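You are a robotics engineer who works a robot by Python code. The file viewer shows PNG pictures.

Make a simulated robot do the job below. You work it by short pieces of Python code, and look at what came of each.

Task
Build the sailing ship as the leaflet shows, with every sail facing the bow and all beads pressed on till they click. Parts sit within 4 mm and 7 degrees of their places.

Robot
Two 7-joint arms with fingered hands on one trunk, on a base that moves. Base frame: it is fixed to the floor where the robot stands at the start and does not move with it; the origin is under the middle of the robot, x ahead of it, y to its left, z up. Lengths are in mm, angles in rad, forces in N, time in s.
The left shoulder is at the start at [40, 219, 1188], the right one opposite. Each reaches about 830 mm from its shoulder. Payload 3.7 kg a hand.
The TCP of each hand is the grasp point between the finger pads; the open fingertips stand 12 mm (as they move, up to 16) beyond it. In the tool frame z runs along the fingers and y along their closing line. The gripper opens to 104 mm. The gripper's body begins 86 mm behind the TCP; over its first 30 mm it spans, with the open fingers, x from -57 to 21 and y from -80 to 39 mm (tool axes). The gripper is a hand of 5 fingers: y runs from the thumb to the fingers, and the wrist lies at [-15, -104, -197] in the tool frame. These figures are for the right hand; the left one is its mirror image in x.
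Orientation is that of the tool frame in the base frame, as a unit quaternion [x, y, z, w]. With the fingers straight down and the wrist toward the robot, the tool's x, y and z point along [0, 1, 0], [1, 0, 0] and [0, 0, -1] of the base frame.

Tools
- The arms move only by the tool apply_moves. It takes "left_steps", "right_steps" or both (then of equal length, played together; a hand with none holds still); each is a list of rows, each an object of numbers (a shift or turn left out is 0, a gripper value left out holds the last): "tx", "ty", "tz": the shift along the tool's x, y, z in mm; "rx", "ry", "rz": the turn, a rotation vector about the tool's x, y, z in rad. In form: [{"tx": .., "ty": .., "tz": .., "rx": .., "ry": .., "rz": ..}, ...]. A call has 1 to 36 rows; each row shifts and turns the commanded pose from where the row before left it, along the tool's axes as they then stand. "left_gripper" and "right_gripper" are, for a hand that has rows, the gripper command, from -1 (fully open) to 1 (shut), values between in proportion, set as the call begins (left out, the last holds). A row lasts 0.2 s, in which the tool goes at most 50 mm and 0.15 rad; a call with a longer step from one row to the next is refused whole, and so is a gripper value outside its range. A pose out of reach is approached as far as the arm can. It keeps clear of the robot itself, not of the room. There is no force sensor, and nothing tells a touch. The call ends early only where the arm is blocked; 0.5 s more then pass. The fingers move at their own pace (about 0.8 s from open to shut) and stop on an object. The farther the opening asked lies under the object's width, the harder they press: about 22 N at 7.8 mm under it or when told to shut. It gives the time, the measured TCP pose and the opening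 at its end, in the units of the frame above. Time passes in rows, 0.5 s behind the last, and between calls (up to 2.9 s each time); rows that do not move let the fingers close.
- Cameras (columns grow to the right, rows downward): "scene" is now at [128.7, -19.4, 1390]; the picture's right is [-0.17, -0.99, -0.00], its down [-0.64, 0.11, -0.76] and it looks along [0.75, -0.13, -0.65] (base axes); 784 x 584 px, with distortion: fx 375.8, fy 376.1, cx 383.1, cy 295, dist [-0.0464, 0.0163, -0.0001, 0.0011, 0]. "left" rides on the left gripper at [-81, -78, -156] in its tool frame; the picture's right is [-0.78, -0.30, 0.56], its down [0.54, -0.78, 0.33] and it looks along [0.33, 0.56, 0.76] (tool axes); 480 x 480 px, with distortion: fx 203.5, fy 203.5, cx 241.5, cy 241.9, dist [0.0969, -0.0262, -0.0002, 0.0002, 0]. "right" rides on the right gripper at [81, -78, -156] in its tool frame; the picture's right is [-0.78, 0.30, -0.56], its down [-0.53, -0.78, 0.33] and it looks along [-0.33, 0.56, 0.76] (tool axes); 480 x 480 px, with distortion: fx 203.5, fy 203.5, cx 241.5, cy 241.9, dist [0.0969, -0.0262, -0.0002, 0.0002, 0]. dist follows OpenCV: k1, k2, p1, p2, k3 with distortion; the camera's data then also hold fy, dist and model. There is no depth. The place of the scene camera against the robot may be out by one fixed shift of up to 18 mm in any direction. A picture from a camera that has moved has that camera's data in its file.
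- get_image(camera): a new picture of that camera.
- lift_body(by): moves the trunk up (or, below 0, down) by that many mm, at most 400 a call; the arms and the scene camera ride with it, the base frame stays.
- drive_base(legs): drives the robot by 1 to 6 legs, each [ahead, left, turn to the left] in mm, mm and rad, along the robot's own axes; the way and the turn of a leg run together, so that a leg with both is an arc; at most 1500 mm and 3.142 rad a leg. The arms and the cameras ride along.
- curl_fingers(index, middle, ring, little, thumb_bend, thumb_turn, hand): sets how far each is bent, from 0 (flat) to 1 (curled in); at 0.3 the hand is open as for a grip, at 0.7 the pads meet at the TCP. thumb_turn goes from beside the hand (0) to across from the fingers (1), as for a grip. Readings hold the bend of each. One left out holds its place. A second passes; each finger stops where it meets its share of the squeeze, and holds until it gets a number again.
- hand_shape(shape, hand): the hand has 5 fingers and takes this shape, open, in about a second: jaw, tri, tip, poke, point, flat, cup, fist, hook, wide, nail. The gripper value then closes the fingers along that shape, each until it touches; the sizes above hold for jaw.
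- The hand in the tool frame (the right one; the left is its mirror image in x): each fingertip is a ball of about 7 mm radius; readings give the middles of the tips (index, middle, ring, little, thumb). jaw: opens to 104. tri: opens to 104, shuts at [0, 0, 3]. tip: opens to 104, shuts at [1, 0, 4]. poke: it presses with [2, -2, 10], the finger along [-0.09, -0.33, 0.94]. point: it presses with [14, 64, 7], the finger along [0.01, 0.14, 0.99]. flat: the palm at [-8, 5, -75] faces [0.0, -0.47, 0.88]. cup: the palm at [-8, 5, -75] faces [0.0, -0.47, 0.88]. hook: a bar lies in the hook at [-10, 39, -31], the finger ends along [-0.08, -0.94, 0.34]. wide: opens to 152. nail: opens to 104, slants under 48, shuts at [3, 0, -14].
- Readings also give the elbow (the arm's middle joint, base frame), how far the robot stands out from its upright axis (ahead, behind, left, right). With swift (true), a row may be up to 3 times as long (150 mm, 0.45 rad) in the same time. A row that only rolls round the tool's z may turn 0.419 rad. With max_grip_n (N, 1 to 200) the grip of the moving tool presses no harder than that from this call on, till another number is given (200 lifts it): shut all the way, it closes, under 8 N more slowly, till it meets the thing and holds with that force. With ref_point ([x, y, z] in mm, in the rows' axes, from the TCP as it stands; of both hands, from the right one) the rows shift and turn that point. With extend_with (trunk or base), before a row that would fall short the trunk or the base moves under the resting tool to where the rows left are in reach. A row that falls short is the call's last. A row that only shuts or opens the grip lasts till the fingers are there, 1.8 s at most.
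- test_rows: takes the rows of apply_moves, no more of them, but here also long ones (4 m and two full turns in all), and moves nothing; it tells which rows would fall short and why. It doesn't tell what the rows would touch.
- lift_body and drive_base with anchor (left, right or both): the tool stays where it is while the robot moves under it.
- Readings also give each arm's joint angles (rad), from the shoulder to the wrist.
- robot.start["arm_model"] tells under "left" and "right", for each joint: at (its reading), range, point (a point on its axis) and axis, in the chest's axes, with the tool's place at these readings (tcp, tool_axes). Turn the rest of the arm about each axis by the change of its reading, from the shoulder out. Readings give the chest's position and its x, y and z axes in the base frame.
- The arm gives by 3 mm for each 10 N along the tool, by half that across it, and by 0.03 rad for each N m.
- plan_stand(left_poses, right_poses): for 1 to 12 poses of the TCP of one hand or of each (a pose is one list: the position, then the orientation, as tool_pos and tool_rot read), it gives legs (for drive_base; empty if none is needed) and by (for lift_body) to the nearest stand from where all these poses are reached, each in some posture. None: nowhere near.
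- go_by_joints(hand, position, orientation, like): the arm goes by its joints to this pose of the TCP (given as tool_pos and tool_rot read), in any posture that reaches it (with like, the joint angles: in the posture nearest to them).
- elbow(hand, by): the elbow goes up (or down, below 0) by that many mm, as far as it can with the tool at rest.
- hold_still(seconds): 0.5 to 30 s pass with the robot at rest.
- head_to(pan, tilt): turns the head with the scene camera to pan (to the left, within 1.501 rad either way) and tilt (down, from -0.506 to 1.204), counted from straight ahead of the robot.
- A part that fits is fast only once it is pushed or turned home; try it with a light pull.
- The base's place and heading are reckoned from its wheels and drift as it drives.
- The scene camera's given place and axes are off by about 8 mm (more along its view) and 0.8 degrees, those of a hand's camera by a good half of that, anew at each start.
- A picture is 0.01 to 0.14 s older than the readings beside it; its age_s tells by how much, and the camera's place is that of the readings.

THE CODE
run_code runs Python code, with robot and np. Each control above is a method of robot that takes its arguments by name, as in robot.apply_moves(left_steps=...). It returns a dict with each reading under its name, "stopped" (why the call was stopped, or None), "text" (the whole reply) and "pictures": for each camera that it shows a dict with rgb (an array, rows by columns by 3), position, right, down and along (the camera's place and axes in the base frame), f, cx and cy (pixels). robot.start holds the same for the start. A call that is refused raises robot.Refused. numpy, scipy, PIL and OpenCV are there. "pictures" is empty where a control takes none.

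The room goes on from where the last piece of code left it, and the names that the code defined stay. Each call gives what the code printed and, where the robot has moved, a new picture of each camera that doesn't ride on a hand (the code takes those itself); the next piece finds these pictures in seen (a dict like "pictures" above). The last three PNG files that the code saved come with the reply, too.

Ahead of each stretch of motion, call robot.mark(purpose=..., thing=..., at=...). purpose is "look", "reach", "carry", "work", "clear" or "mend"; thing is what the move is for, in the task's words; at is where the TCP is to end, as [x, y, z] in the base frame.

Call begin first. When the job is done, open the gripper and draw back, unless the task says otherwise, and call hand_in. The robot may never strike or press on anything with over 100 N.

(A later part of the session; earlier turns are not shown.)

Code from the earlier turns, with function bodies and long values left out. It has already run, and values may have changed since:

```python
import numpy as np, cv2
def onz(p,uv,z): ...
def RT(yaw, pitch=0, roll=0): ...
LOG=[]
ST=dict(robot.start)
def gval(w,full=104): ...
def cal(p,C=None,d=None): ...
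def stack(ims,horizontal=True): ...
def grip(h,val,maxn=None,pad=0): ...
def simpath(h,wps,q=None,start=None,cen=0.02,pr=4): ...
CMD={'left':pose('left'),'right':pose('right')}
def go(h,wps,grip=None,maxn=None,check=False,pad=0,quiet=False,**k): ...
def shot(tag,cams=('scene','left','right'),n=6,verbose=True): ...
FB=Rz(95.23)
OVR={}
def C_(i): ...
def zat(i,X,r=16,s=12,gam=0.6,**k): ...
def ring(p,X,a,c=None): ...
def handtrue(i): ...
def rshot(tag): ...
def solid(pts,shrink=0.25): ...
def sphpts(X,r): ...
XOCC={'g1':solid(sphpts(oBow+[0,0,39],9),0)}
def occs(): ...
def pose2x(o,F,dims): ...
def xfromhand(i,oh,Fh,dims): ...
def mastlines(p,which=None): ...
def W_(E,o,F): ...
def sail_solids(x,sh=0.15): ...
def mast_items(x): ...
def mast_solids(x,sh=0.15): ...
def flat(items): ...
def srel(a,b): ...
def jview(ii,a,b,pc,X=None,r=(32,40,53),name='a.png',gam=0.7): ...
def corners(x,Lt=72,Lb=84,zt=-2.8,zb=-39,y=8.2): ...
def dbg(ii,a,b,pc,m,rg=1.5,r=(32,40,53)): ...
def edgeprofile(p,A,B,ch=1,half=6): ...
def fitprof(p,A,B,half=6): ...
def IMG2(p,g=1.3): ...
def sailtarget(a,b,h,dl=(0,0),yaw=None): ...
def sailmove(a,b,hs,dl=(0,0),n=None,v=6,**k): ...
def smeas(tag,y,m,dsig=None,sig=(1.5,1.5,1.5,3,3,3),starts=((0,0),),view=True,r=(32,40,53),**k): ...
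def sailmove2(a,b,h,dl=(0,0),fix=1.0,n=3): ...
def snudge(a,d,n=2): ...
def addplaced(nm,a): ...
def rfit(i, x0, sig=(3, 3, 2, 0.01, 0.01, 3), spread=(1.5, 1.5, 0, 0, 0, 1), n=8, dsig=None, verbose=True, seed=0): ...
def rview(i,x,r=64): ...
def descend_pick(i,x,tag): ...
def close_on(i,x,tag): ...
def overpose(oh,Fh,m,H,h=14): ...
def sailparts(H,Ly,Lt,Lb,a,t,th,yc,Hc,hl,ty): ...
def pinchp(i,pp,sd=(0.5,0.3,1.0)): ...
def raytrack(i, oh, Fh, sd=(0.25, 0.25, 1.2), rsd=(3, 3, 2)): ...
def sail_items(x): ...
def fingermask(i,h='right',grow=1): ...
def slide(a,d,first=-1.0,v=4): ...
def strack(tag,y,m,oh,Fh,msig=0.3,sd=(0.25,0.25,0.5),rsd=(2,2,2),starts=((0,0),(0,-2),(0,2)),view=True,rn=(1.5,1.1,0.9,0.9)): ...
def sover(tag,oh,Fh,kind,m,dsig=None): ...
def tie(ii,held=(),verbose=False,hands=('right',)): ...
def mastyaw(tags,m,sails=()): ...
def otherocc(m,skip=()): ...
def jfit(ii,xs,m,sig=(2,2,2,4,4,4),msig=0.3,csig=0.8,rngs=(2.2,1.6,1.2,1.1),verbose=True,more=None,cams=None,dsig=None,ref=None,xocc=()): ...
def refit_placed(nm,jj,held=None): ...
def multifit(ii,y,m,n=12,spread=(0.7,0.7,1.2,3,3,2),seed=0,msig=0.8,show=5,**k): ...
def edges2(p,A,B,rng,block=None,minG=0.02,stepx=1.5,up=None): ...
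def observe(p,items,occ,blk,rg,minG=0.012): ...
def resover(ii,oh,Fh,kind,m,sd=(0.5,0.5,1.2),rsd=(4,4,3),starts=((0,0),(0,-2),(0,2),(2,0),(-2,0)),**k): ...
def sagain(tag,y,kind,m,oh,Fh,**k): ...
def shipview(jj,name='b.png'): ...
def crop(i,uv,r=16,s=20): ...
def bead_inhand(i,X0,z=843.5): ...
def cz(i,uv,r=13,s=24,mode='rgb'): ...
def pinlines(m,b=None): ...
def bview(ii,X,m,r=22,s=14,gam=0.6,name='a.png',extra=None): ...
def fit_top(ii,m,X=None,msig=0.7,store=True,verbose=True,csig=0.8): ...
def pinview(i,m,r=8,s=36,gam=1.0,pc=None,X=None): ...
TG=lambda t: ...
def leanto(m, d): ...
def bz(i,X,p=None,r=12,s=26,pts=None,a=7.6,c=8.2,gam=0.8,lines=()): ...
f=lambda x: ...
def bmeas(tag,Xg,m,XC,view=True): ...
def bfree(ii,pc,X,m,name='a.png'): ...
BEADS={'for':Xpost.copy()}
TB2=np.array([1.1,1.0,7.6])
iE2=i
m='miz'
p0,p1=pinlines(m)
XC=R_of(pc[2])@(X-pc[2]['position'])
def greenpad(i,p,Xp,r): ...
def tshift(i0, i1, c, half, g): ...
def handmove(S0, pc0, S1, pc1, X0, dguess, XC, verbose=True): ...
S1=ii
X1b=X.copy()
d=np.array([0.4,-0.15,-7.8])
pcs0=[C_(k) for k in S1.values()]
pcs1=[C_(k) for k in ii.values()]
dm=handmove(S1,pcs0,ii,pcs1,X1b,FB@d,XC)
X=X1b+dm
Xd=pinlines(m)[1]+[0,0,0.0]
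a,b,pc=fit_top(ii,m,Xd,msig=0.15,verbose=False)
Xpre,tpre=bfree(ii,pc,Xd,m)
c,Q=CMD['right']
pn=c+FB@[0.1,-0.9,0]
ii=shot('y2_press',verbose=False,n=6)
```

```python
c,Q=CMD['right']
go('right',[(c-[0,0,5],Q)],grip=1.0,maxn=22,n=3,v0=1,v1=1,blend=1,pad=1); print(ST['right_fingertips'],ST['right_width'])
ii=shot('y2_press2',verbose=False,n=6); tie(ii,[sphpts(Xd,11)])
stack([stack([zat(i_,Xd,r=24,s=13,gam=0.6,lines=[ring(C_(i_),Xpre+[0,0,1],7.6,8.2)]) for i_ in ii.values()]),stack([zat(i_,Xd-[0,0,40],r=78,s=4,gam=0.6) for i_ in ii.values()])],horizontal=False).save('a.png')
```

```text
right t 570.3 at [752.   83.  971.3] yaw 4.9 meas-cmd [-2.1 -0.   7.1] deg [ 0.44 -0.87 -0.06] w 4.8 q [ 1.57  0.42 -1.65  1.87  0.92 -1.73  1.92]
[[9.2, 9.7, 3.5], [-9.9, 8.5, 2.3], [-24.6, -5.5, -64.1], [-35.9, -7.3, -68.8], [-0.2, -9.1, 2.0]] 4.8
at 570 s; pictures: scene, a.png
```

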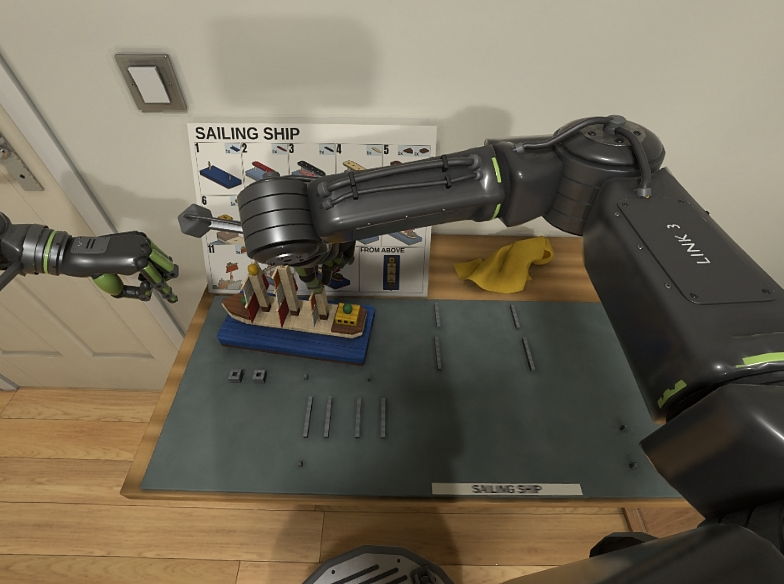

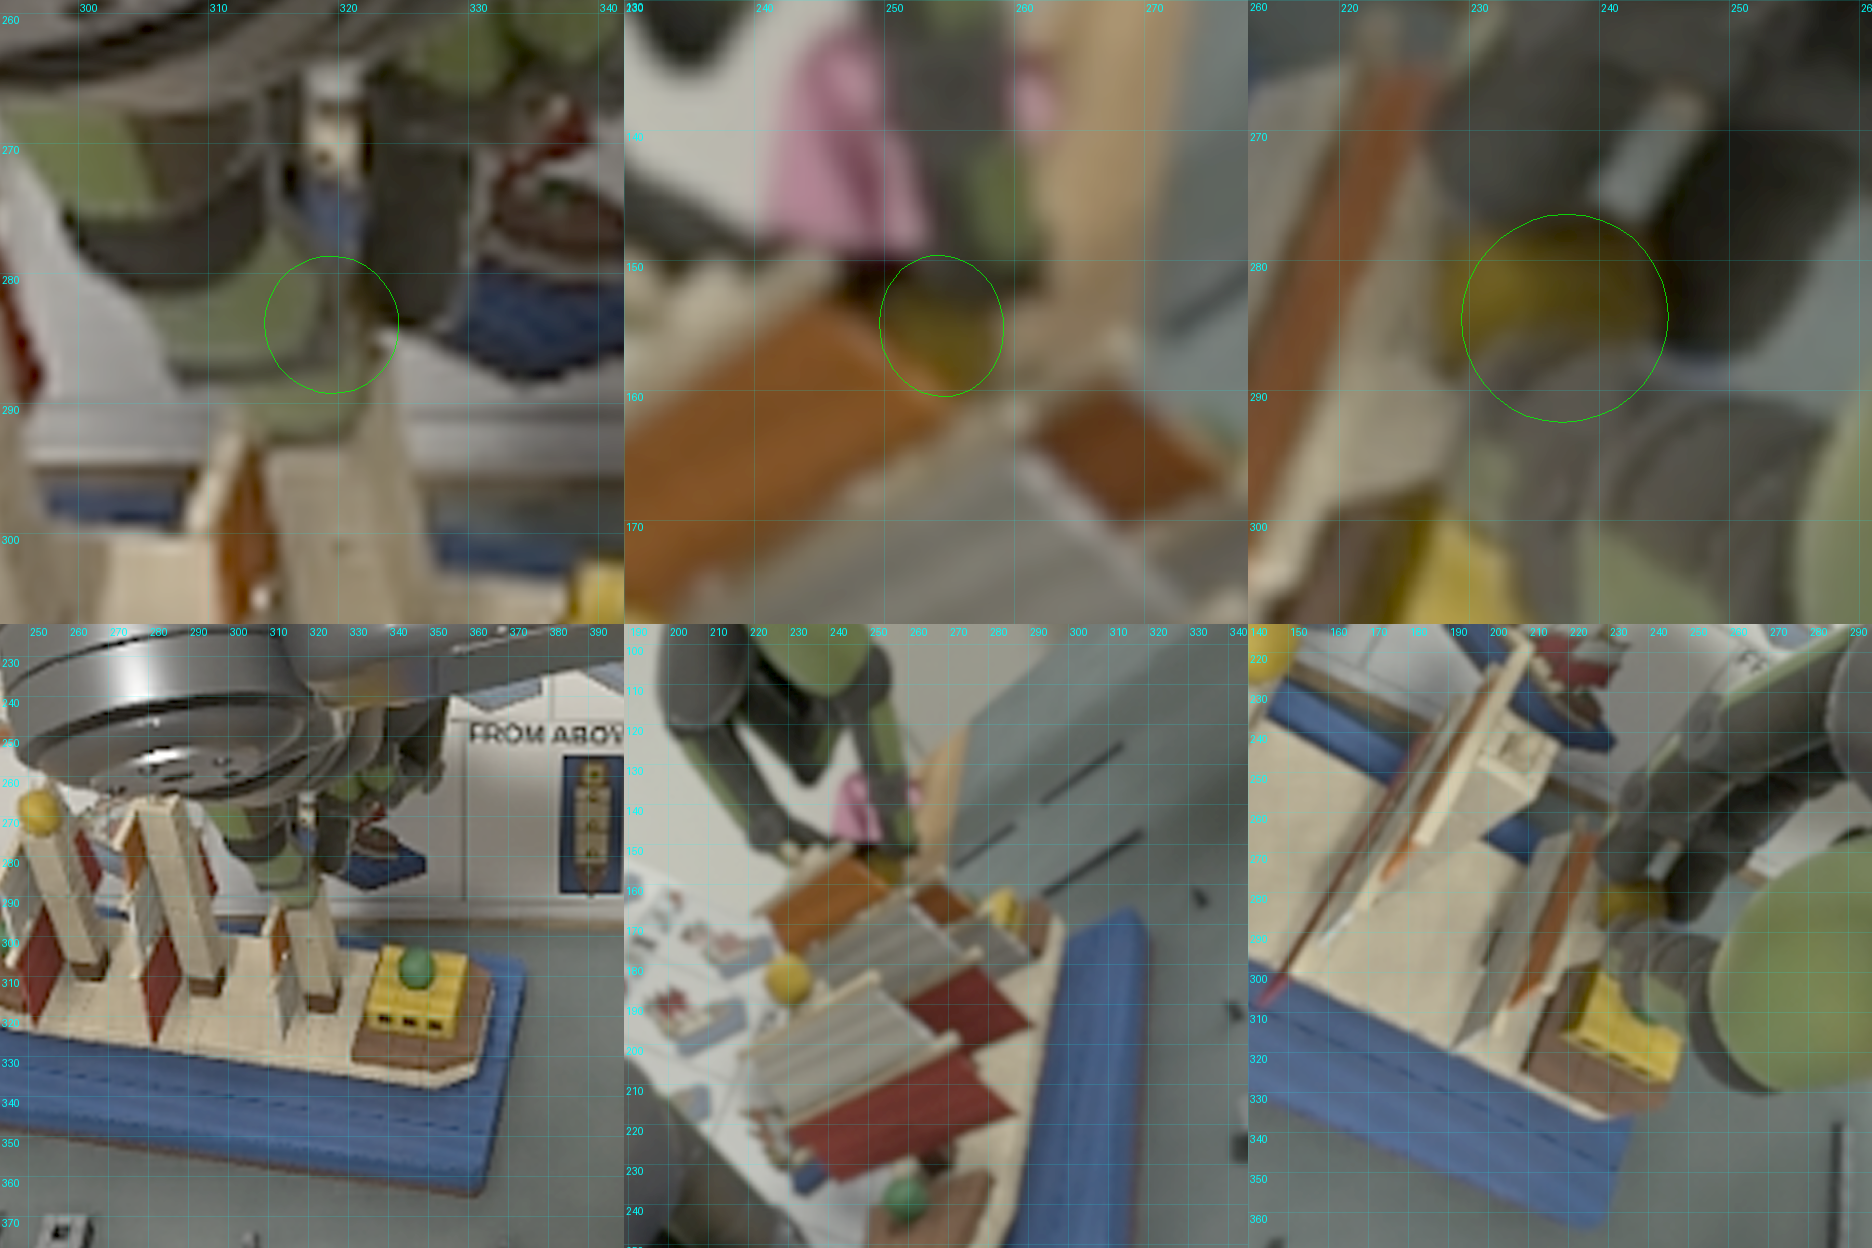

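```python
c,Q=CMD['right']
robot.mark(purpose='work',thing='yellow bead (light pull)',at=[float(v) for v in c+[0,0,10]])
go('right',[(c+[0,0,6.5],Q)],n=2,v0=1,v1=1,blend=1)
c,Q=CMD['right']
go('right',[(c+FB@[0,-0.8,0],Q)],grip=gval(14),n=2,v0=1,v1=1,blend=1); print(ST['right_fingertips'],ST['right_width'])
grip('right',1.0,3,pad=1)
ii0=shot('y2_pull0',verbose=False,n=8)
c,Q=CMD['right']
go('right',[(c+[0,0,3.5],Q)],n=2,v0=1,v1=1,blend=1,pad=1); print(ST['right_fingertips'],ST['right_width'])
ii=shot('y2_pull1',verbose=False,n=8); tie(ii,[sphpts(Xd,11)]); tie(ii0,[sphpts(Xd,11)])
Xm=pinlines(m)[0]-[0,0,25]
stack([stack([zat(S_[k],Xm,r=36,s=9,gam=0.6) for k in ('scene','left')]+[crop(S_['right'],(225,290),36,9)]) for S_ in (ii0,ii)],horizontal=False).save('a.png')
```

```text
right t 571.2 at [751.2  83.3 971.7] yaw 5.0 meas-cmd [-2.9  0.3  1. ] deg [ 0.27 -0.56  0.03] w 3.9 q [ 1.57  0.42 -1.65  1.87  0.93 -1.73  1.91]
right t 572.7 at [751.8  83.6 970.6] yaw 5.0 meas-cmd [-3.1  0.5 -0.1] deg [ 0.18 -0.32  0.03] w 13.1 q [ 1.57  0.42 -1.65  1.87  0.93 -1.73  1.91]
[[8.6, 14.3, 4.0], [-7.3, 13.6, 5.0], [-24.9, -7.5, -56.7], [-37.1, -7.4, -62.1], [-0.5, -15.5, 2.9]] 13.1
right [751.8  83.5 970.8] yaw 5.0 z-axis [ 0.006  0.003 -1.   ] w 1.1 q [ 1.57  0.42 -1.65  1.87  0.93 -1.73  1.91] elbow [754.4, -216.4, 1189.4]
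t 573.8 stopped None chest [294.6, -119.0, 1191.4]
[[8.8, 6.5, 5.1], [-7.7, 8.8, 4.5], [-24.9, -6.2, -59.3], [-35.2, -8.6, -66.3], [1.0, -9.7, 2.9]]
right t 574.5 at [750.4  83.2 974.1] yaw 5.0 meas-cmd [-4.5  0.1 -0.1] deg [ 0.18 -0.32  0.03] w 0.1 q [ 1.58  0.42 -1.64  1.87  0.94 -1.74  1.91]
[[8.8, 6.5, 5.1], [-8.9, 7.8, 4.0], [-24.9, -6.2, -59.3], [-35.2, -8.6, -66.3], [-1.0, -8.9, 3.4]] 0.1
at 575 s; pictures: scene, a.png
```

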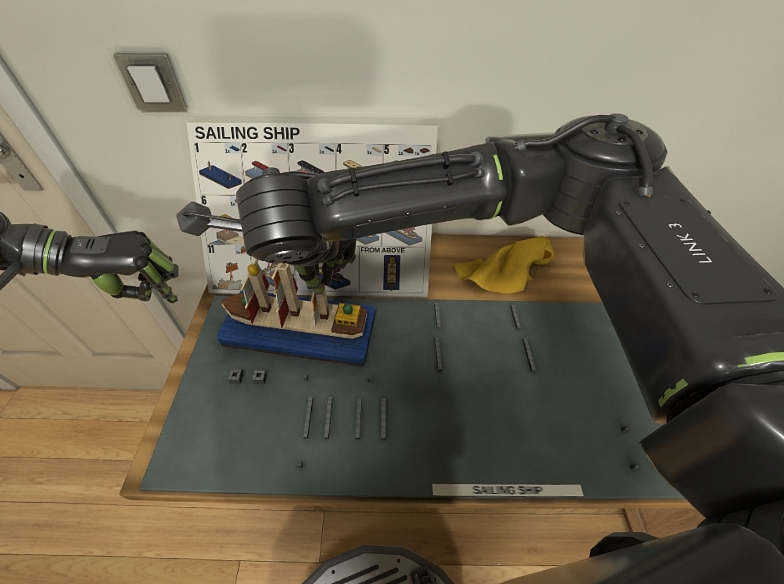

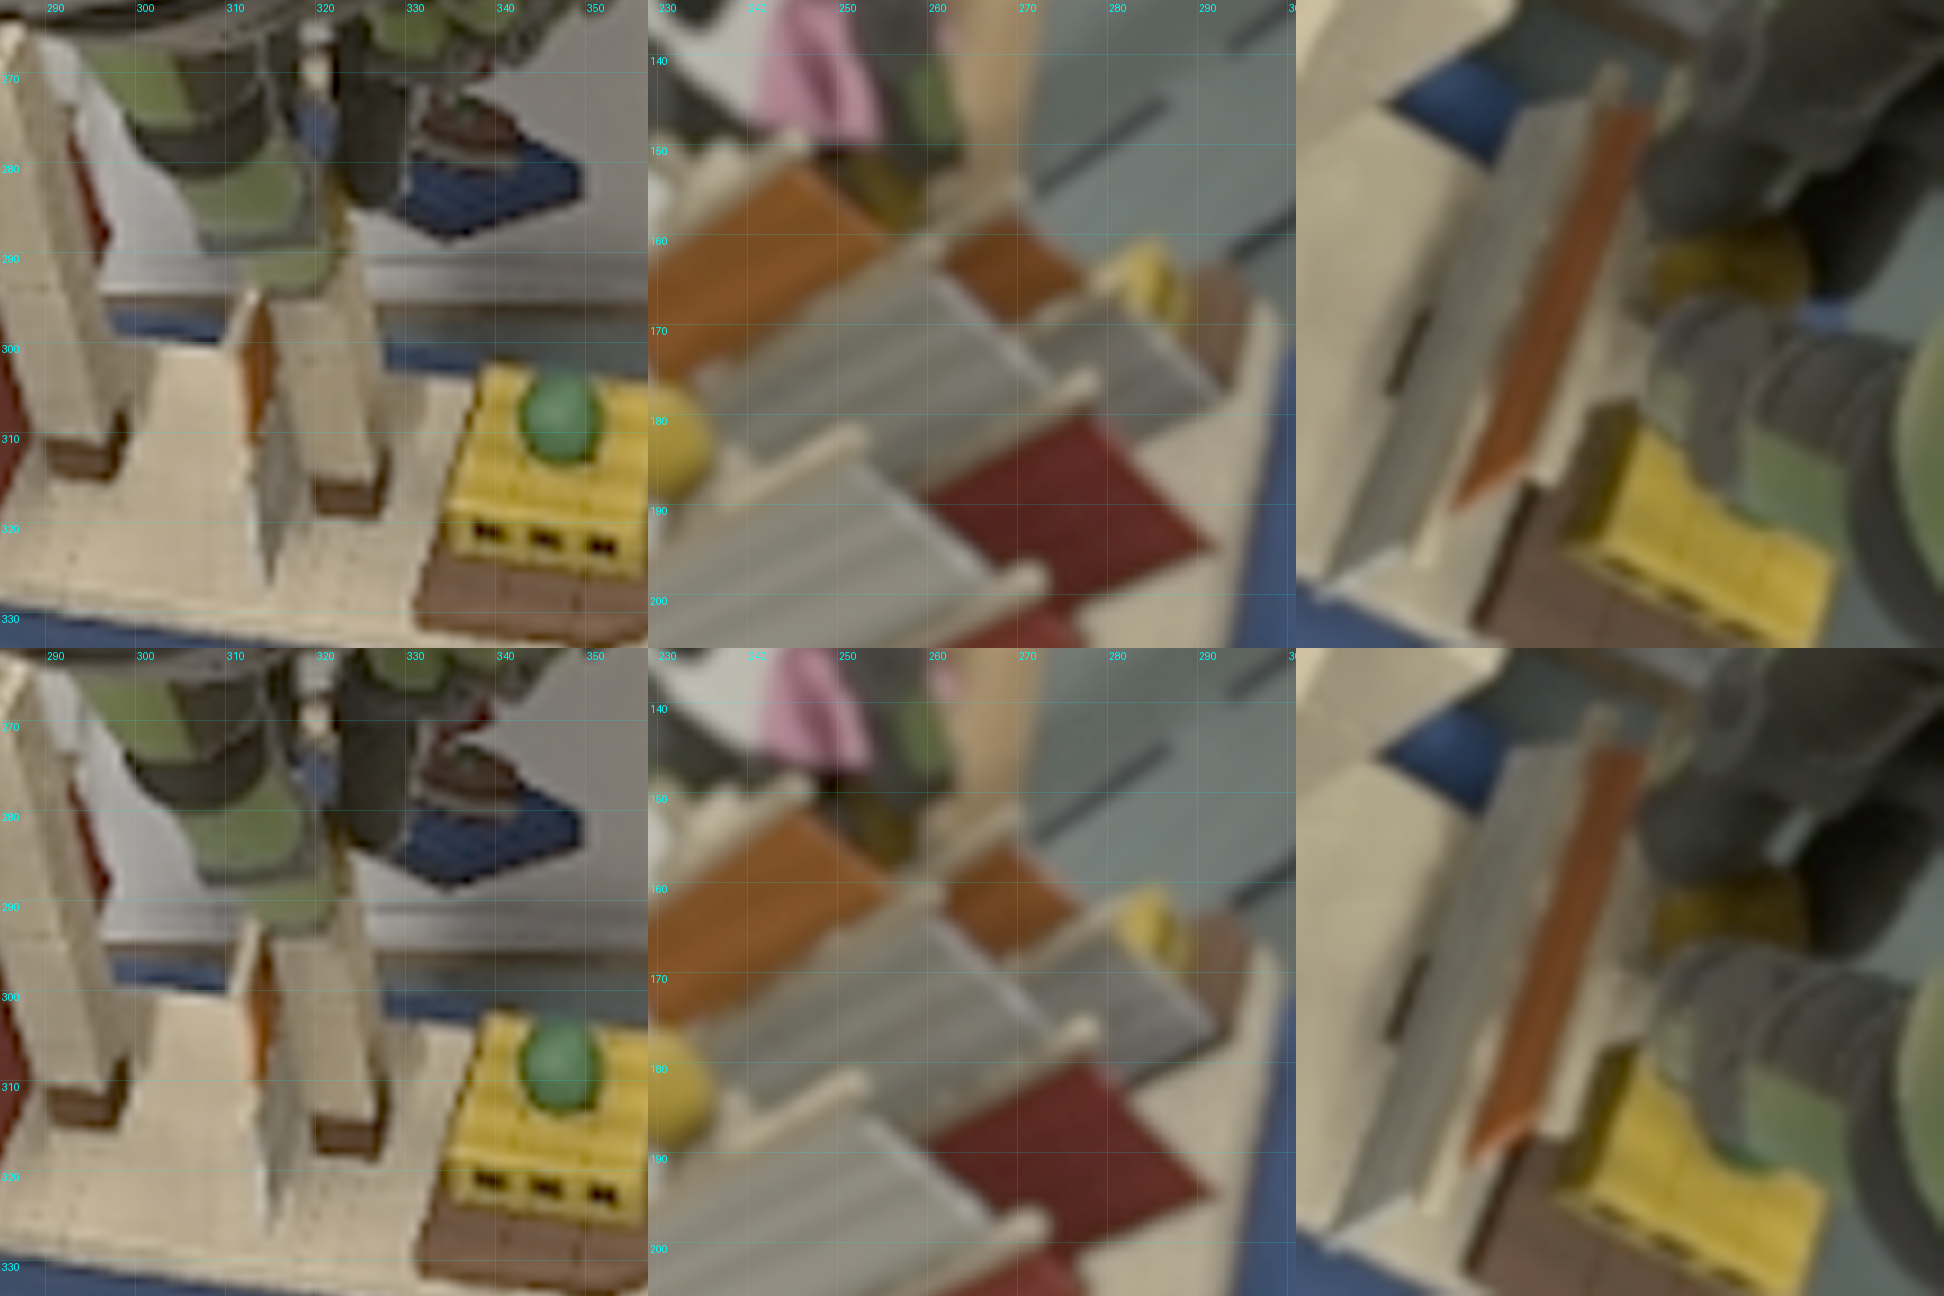

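```python
c,Q=CMD['right']
go('right',[(c-[0,0,3.8],Q)],n=2,v0=1,v1=1,blend=1)
c,Q=CMD['right']
robot.mark(purpose='clear',thing='yellow bead',at=[float(v) for v in c+[0,0,40]])
grip('right',gval(32))
BEADS['miz']=pinlines('miz')[1]-[0,0,1.6]; XOCC['y_miz']=solid(sphpts(BEADS['miz'],8.3))
X3=np.array([707.5,-651,843.5])
for yw in (30,42,55):
    Rb=RT(yw); ph=X3-Rb@TB2
    wps=[(c+[0,0,40],Q),((785,-60,1010),RT(12)),((800,-260,985),RT(22)),((745,-540,935),RT(yw-6)),(ph+[0,0,24],Rb)]
    print(yw); simpath('right',wps,pr=9)
i_=TG('r2_hover')['right']; zat(i_,X3,r=90,s=5,gam=0.7).save('a.png')
```

```text
right t 575.3 at [751.9  82.3 971. ] yaw 5.0 meas-cmd [-3.  -0.8  0.6] deg [ 0.18 -0.32  0.03] w 0.1 q [ 1.57  0.42 -1.65  1.87  0.93 -1.73  1.91]
right [751.8  82.4 968.7] yaw 5.0 z-axis [ 0.006  0.003 -1.   ] w 30.2 q [ 1.57  0.42 -1.65  1.87  0.93 -1.73  1.91] elbow [753.9, -217.5, 1189.6]
t 576.6 stopped None chest [294.6, -119.8, 1191.6]
[[8.7, 23.5, 3.8], [-8.8, 23.2, 3.3], [-25.8, -7.0, -55.3], [-35.8, -8.0, -62.7], [-0.6, -23.7, 3.6]]
30
[752.  82. 969.] 5 [ 1.57  0.42 -1.66  1.86  0.93 -1.71  1.91] err 0.0 elbow [ 755. -214. 1191.]
[ 774.   -9. 1010.] 10 [ 1.73  0.76 -1.7   2.12  1.03 -1.62  1.77] err 0.0 elbow [ 758. -321. 1229.]
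[ 791. -142. 1000.] 16 [ 1.77  1.3  -1.77  2.37  0.96 -1.41  1.42] err 0.0 elbow [ 694. -479. 1209.]
[ 796. -275.  982.] 22 [ 1.73  1.86 -1.76  2.38  1.06 -1.11  0.82] err 0.0 elbow [ 554. -580. 1178.]
[ 771. -406.  959.] 23 [ 1.64  2.28 -1.74  2.26  1.34 -0.88  0.21] err 0.0 elbow [ 423. -599. 1176.]
[ 745. -536.  934.] 24 [ 1.64  2.46 -1.78  1.93  1.76 -0.84 -0.49] err 0.0 elbow [ 366. -590. 1173.]
[ 707. -652.  875.] 30 [ 1.77  2.46 -1.91  1.44  2.04 -1.02 -1.17] err 0.0 elbow [ 370. -587. 1140.]
[ 707. -652.  875.] 30 [ 1.77  2.46 -1.91  1.44  2.05 -1.01 -1.17] err 0.0 elbow [ 371. -587. 1141.]
42
[752.  82. 969.] 5 [ 1.57  0.42 -1.66  1.86  0.93 -1.71  1.91] err 0.0 elbow [ 755. -214. 1191.]
[ 774.   -9. 1010.] 10 [ 1.73  0.76 -1.7   2.12  1.03 -1.62  1.77] err 0.0 elbow [ 758. -321. 1229.]
[ 791. -142. 1000.] 16 [ 1.77  1.3  -1.77  2.37  0.96 -1.41  1.42] err 0.0 elbow [ 694. -479. 1209.]
[ 796. -275.  982.] 23 [ 1.73  1.86 -1.76  2.38  1.07 -1.1   0.8 ] err 0.0 elbow [ 554. -580. 1178.]
[ 771. -406.  959.] 29 [ 1.65  2.27 -1.74  2.21  1.46 -0.87  0.02] err 0.0 elbow [ 424. -599. 1175.]
[ 745. -536.  934.] 36 [ 1.69  2.43 -1.78  1.84  1.89 -0.97 -0.77] err 0.0 elbow [ 378. -592. 1161.]
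[ 707. -652.  875.] 42 [ 1.81  2.4  -1.9   1.32  2.09 -1.18 -1.38] err 0.0 elbow [ 391. -590. 1134.]
[ 707. -652.  875.] 42 [ 1.81  2.39 -1.91  1.32  2.09 -1.18 -1.39] err 0.0 elbow [ 391. -590. 1135.]
55
[752.  82. 969.] 5 [ 1.57  0.42 -1.66  1.86  0.93 -1.71  1.91] err 0.0 elbow [ 755. -214. 1191.]
[ 774.   -9. 1010.] 10 [ 1.73  0.76 -1.7   2.12  1.03 -1.62  1.77] err 0.0 elbow [ 758. -321. 1229.]
[ 791. -142. 1000.] 16 [ 1.77  1.3  -1.77  2.37  0.96 -1.41  1.42] err 0.0 elbow [ 694. -479. 1209.]
[ 796. -275.  982.] 24 [ 1.73  1.87 -1.76  2.37  1.08 -1.09  0.78] err 0.0 elbow [ 553. -581. 1177.]
[ 771. -406.  959.] 36 [ 1.66  2.26 -1.74  2.17  1.58 -0.88 -0.18] err 0.0 elbow [ 428. -599. 1172.]
[ 745. -536.  934.] 48 [ 1.74  2.37 -1.78  1.74  1.98 -1.12 -1.03] err 0.0 elbow [ 396. -594. 1154.]
[ 708. -652.  875.] 55 [ 1.84  2.32 -1.92  1.2   2.11 -1.34 -1.6 ] err 0.0 elbow [ 417. -593. 1133.]
[ 708. -652.  875.] 55 [ 1.84  2.32 -1.92  1.2   2.12 -1.34 -1.6 ] err 0.0 elbow [ 417. -593. 1133.]
at 577 s; pictures: scene, a.png
```

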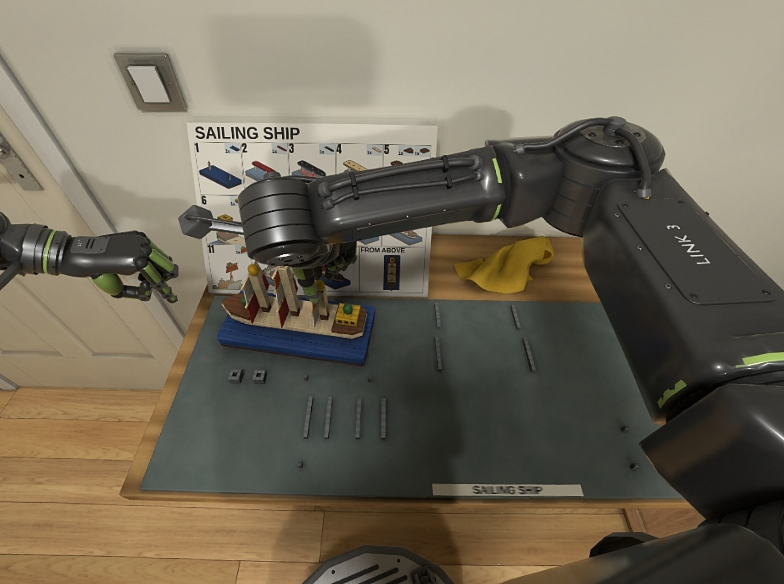

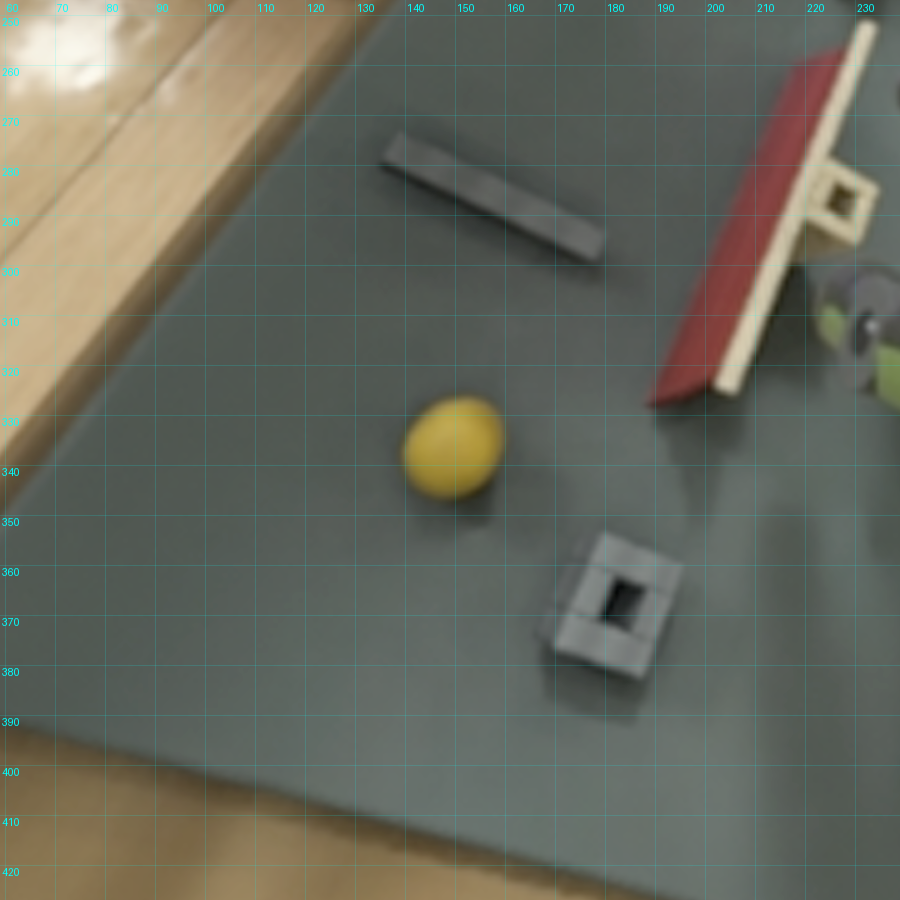

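```python
p=C_(i_)
for z in (845,850):
    H=[onz(p,uv,z) for uv in ((179.5,353.5),(195,360),(187.5,382),(169.5,376.5))]; print(z,np.round(H,0).tolist())
H=np.array([onz(p,uv,848) for uv in ((179.5,353.5),(195,360),(187.5,382),(169.5,376.5))]); Rl=np.array([onz(p,uv,841) for uv in ((137,277),(179,296))])
for yw in (30,42,55):
    Rb=RT(yw); ph=X3-Rb@TB2; print(yw,'holder in tool',np.round((H-ph)@Rb,0).tolist(),'rail',np.round((Rl-ph)@Rb,0).tolist())
```

```text
845 [[738.0, -647.0, 845.0], [754.0, -644.0, 845.0], [759.0, -660.0, 845.0], [742.0, -664.0, 845.0]]
850 [[737.0, -648.0, 850.0], [752.0, -645.0, 850.0], [757.0, -660.0, 850.0], [740.0, -664.0, 850.0]]
30 holder in tool [[-11.0, 28.0, 3.0], [-16.0, 44.0, 3.0], [-32.0, 40.0, 3.0], [-27.0, 23.0, 3.0]] rail [[51.0, -21.0, 10.0], [39.0, 20.0, 10.0]]
42 holder in tool [[-16.0, 25.0, 3.0], [-24.0, 39.0, 3.0], [-39.0, 32.0, 3.0], [-31.0, 17.0, 3.0]] rail [[55.0, -11.0, 10.0], [34.0, 28.0, 10.0]]
55 holder in tool [[-21.0, 21.0, 3.0], [-32.0, 33.0, 3.0], [-45.0, 22.0, 3.0], [-34.0, 9.0, 3.0]] rail [[56.0, 2.0, 10.0], [27.0, 35.0, 10.0]]
at 577 s; pictures: none, as the robot has not moved
```

```python
c,Q=CMD['right']; Rb=RT(65); ph=X3-Rb@TB2
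wps=[(c+[0,0,40],Q),((785,-60,1010),RT(12)),((800,-260,985),RT(26)),((745,-540,935),RT(55)),(ph+[0,0,26],Rb)]
simpath('right',wps,pr=9)
robot.mark(purpose='reach',thing='yellow bead',at=[float(v) for v in ph])
go('right',wps,check=True,pad=1)
jj=shot('y3_hover',verbose=False,n=10); i=jj['right']; OVR[i]=cal(LOG[i],d=np.zeros(6))
X,t=bead_inhand(i,X3)
tie({k:jj[k] for k in ('scene','left')},[])
shipview({k:jj[k] for k in ('scene','left')})
stack([crop(i,(235,285),60,6)]).save('a.png')
```

```text
[752.  82. 969.] 5 [ 1.57  0.42 -1.66  1.86  0.93 -1.71  1.91] err 0.0 elbow [ 755. -214. 1191.]
[ 774.   -9. 1010.] 10 [ 1.73  0.76 -1.7   2.12  1.03 -1.62  1.77] err 0.0 elbow [ 758. -321. 1229.]
[ 791. -142. 1000.] 18 [ 1.77  1.31 -1.77  2.37  0.97 -1.38  1.39] err 0.0 elbow [ 692. -481. 1208.]
[ 796. -275.  982.] 28 [ 1.73  1.88 -1.76  2.35  1.13 -1.05  0.67] err 0.0 elbow [ 549. -582. 1177.]
[ 771. -406.  959.] 41 [ 1.68  2.25 -1.75  2.13  1.66 -0.91 -0.32] err 0.0 elbow [ 432. -599. 1169.]
[ 745. -536.  934.] 55 [ 1.75  2.34 -1.78  1.7   2.01 -1.19 -1.13] err 0.0 elbow [ 406. -595. 1151.]
[ 708. -652.  877.] 65 [ 1.85  2.25 -1.93  1.12  2.12 -1.46 -1.76] err 0.0 elbow [ 438. -595. 1135.]
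right t 582.2 at [ 706.3 -653.1  875. ] yaw 64.9 meas-cmd [-1.8 -0.7 -2.1] deg [ 0.15 -0.39 -0.07] w 30.3 q [ 1.86  2.27 -1.9   1.15  2.09 -1.48 -1.74]
bead [ 707.   -647.85  843.5     8.2     9.5 ] n [36] med 0.35
blob [228.04 286.14] 197 in hand [ 0.28  4.27 30.72]
at 582 s; pictures: scene, b.png, a.png
```

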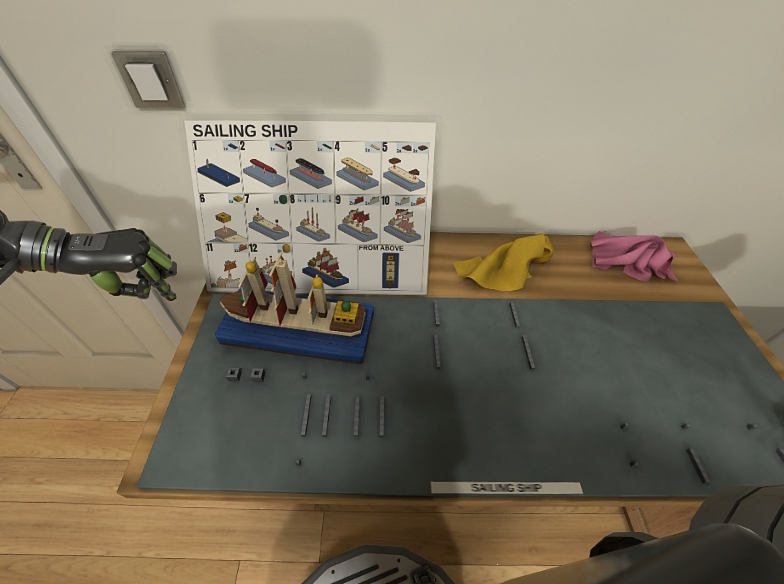

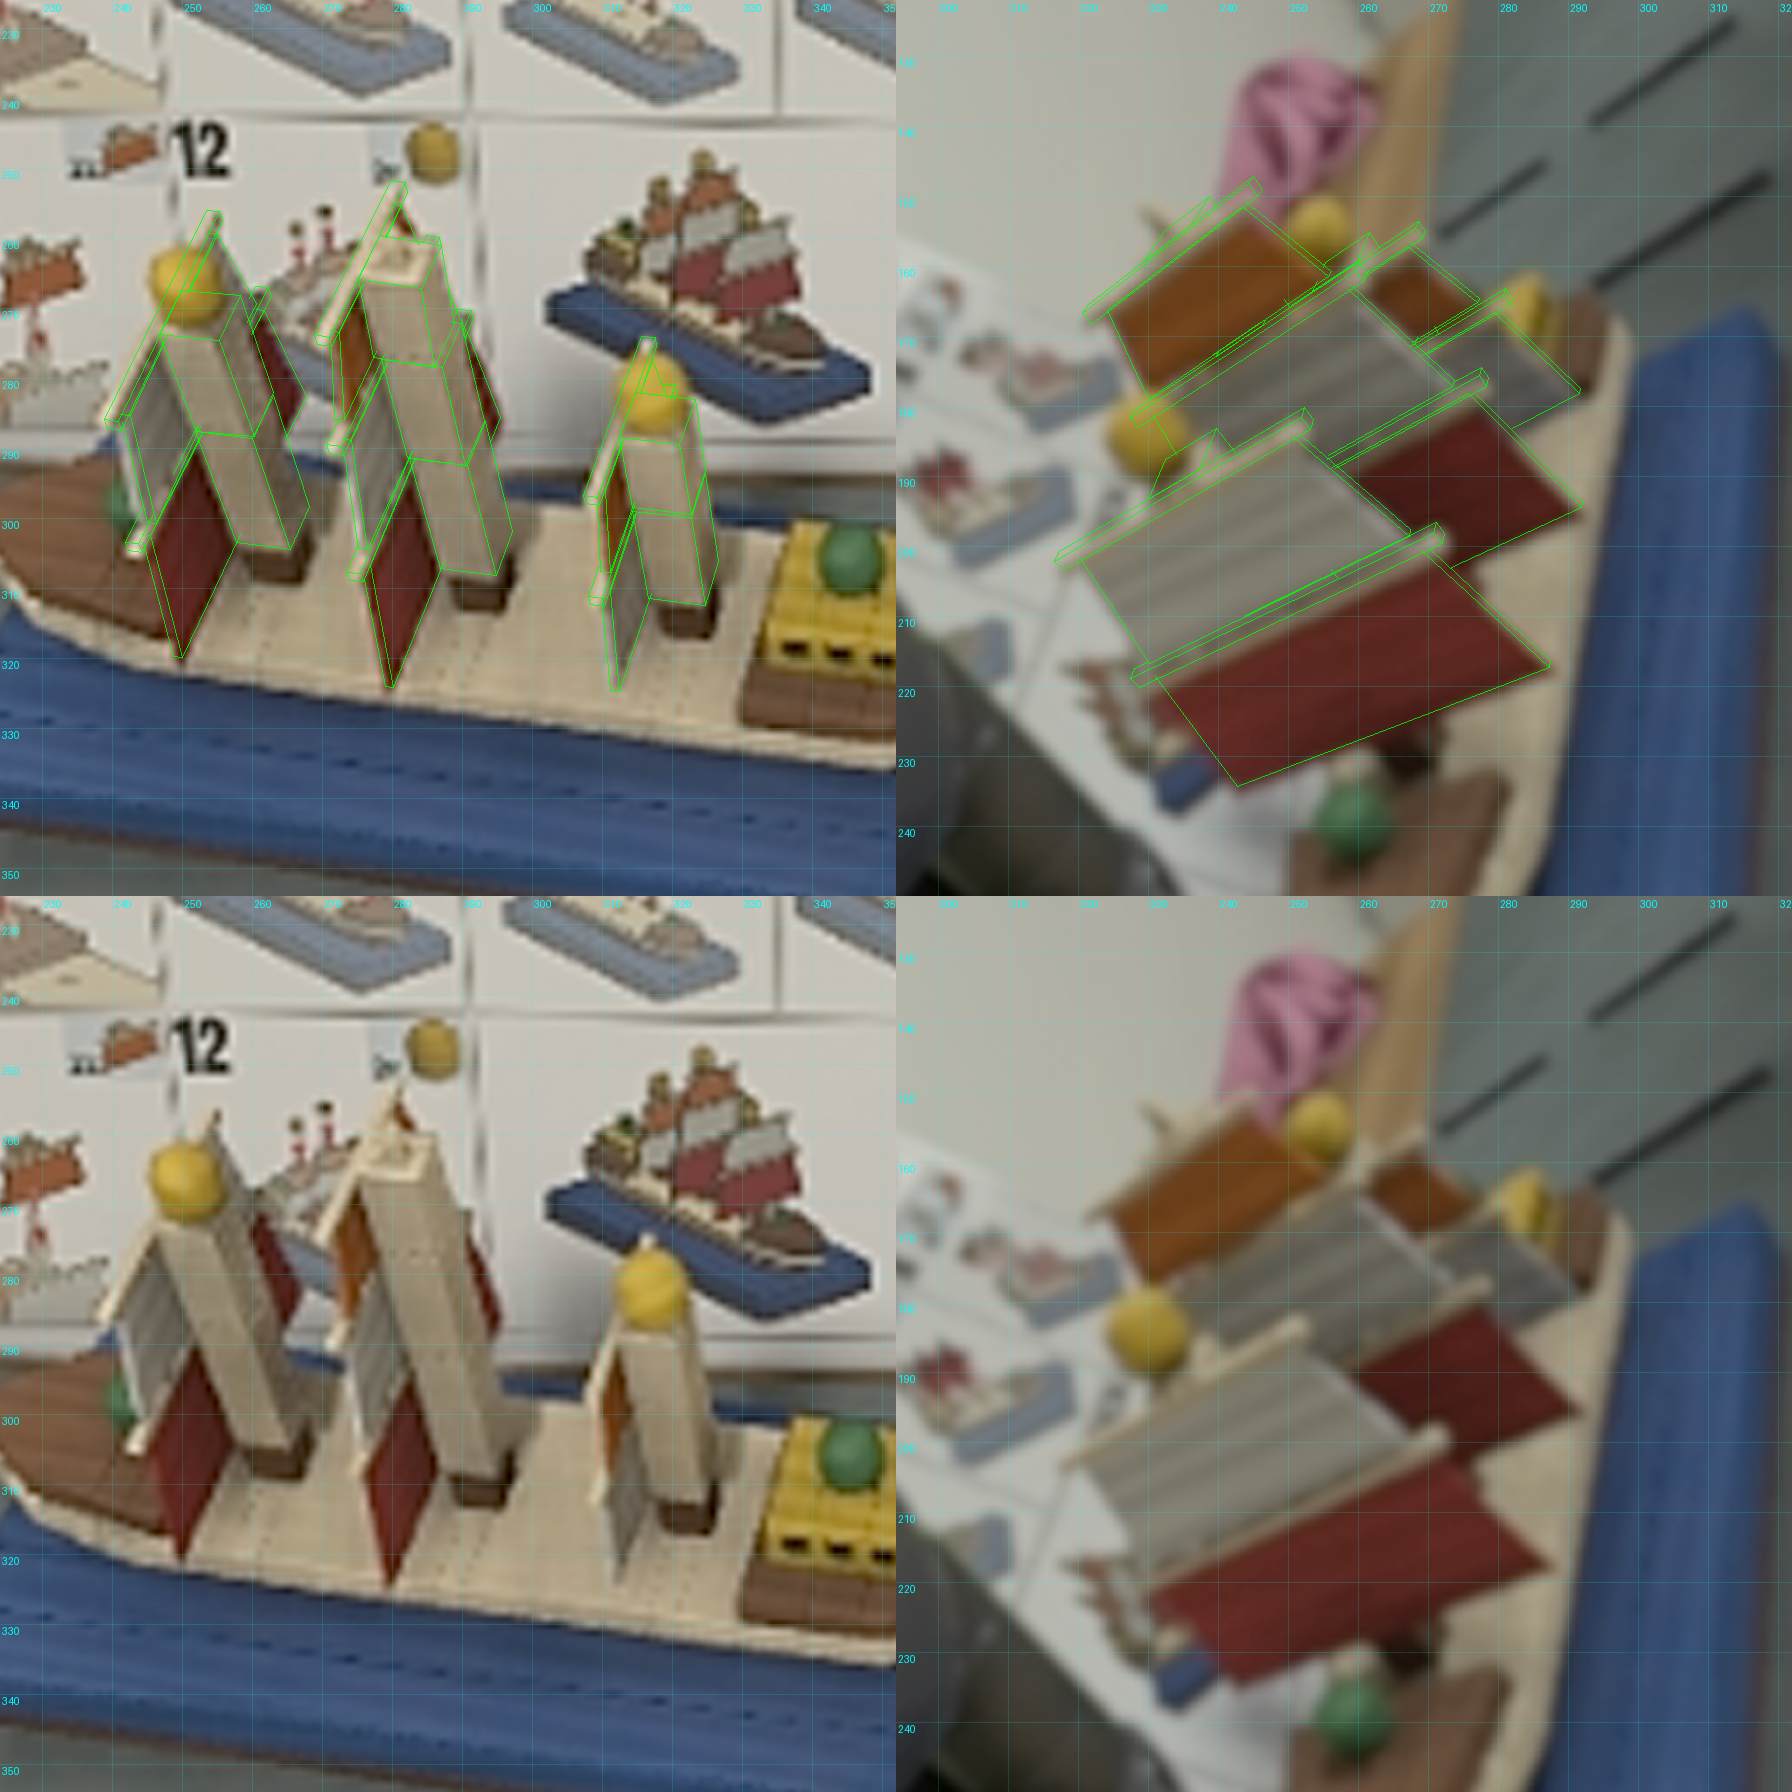

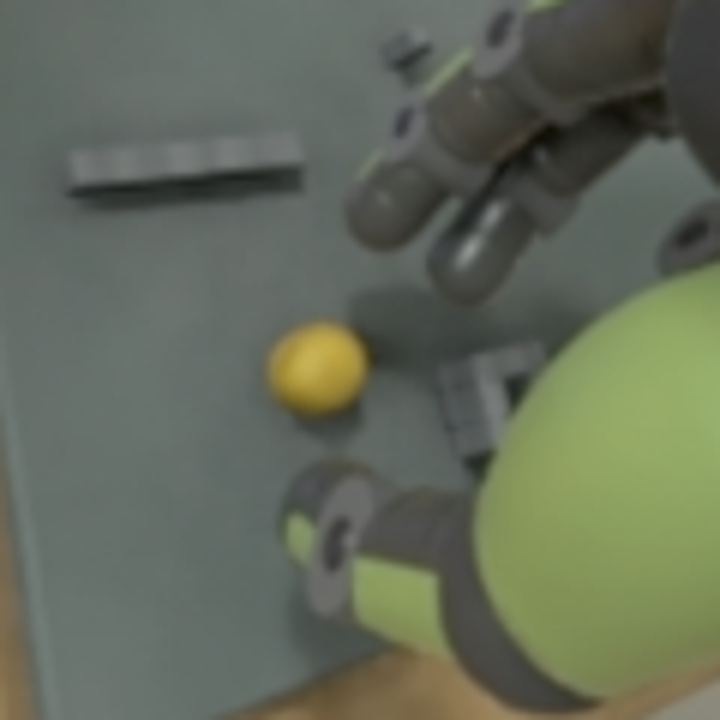

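```python
p_,R_=handtrue(i); print('holder corner rel. bead',np.round(R_.T@(onz(C_(i),(248.3,285.5),837)-X),1),np.round(R_.T@(onz(C_(i),(253.3,284.2),847)-X),1))
TB3=np.array([1.1,1.6,7.2])
c,Q=CMD['right']; d=Q@(t-TB3); print(d)
go('right',[(c+np.r_[d[:2],-8],Q),(c+d,Q)],pad=1,blend=4)
i=rshot('y3_down'); X,t=bead_inhand(i,X); print(ST['right_fingertips'])
stack([crop(i,(245,285),40,10),crop(iE2,(245,285),40,10)]).save('a.png')
```

```text
holder corner rel. bead [-27.3  15.6   6.7] [-27.2  15.3  -3.3]
[  1.86980811   2.07563296 -23.52414249]
right t 583.0 at [ 708.5 -649.9  851. ] yaw 64.9 meas-cmd [-1.4  0.4 -2.6] deg [ 0.15 -0.39 -0.07] w 30.3 q [ 1.92  2.27 -1.97  1.13  2.08 -1.44 -1.76]
bead [ 708.9  -648.08  843.5     8.2     9.5 ] n [35] med 0.18
blob [238.9  285.62] 227 in hand [-0.05  0.6   7.78]
[[8.7, 23.5, 3.8], [-8.8, 23.2, 3.3], [-25.8, -7.0, -55.3], [-35.8, -8.0, -62.7], [-0.6, -23.7, 3.6]]
at 583 s; pictures: scene, a.png
```

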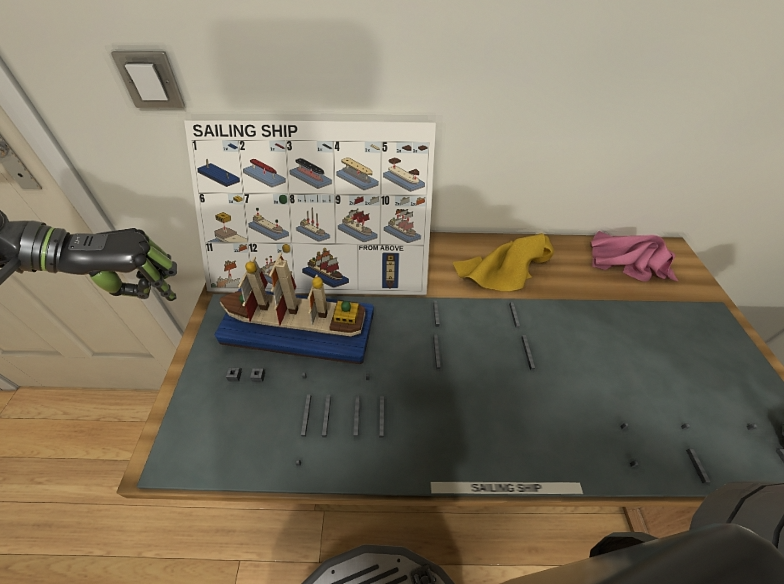

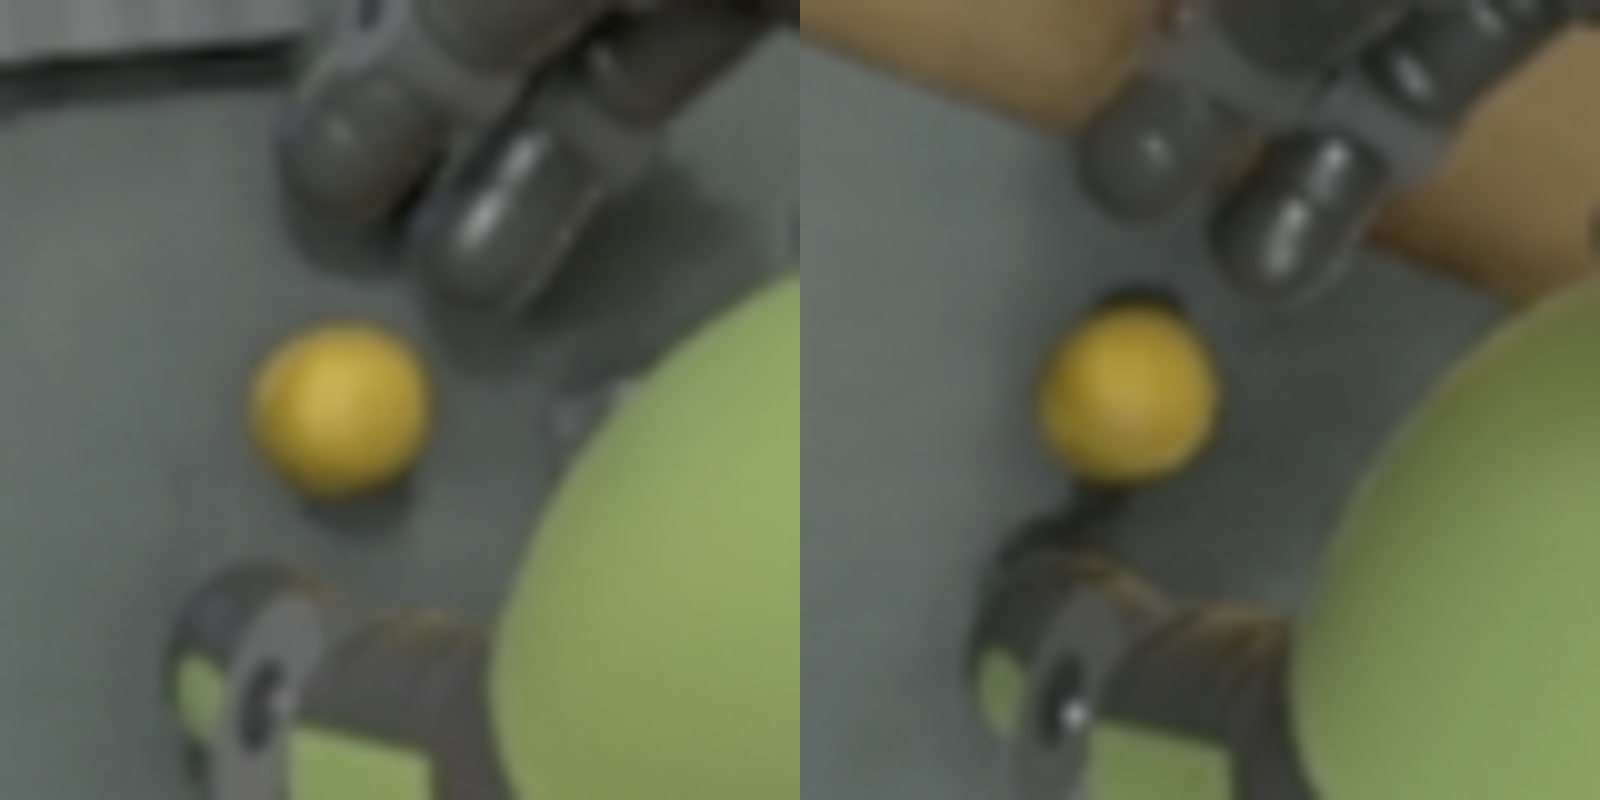

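```python
iE3=i; c,Q=CMD['right']
go('right',[(c+Q@np.array([-1.0,-0.8,0.2]),Q)],grip=1.0,maxn=6,n=1,v0=1,v1=1,blend=1,pad=4); print(ST['right_fingertips'],ST['right_width'])
i=rshot('y3_closed'); X,t=bead_inhand(i,X)
L=[(iE3,(238.2,284.2)),(i,(238.2,284.2)),(TG('y2_closed')['right'],(238.2,284.2))]
stack([stack([cz(i_,uv) for i_,uv in L]),stack([crop(i_,(237,290),39,8) for i_,uv in L])],horizontal=False).save('a.png')
stack([pinview(jj['scene'],'mai'),pinview(jj['left'],'mai'),pinview(TG('y2_press')['right'],'mai')]).save('b.png')
```

```text
right t 584.4 at [ 708.4 -650.9  850.4] yaw 64.9 meas-cmd [-2.1  0.5 -3. ] deg [ 0.15 -0.39 -0.07] w 8.6 q [ 1.92  2.27 -1.98  1.11  2.08 -1.44 -1.77]
[[8.5, 11.0, 4.2], [-8.1, 10.2, 5.1], [-24.7, -6.8, -58.4], [-35.9, -8.8, -64.6], [-0.1, -12.2, 3.6]] 8.6
bead [ 708.91 -649.17  843.5     8.2     9.5 ] n [33] med 0.87
blob [239.03 282.65] 235 in hand [1.32 2.43 7.39]
at 584 s; pictures: scene, a.png, b.png
```

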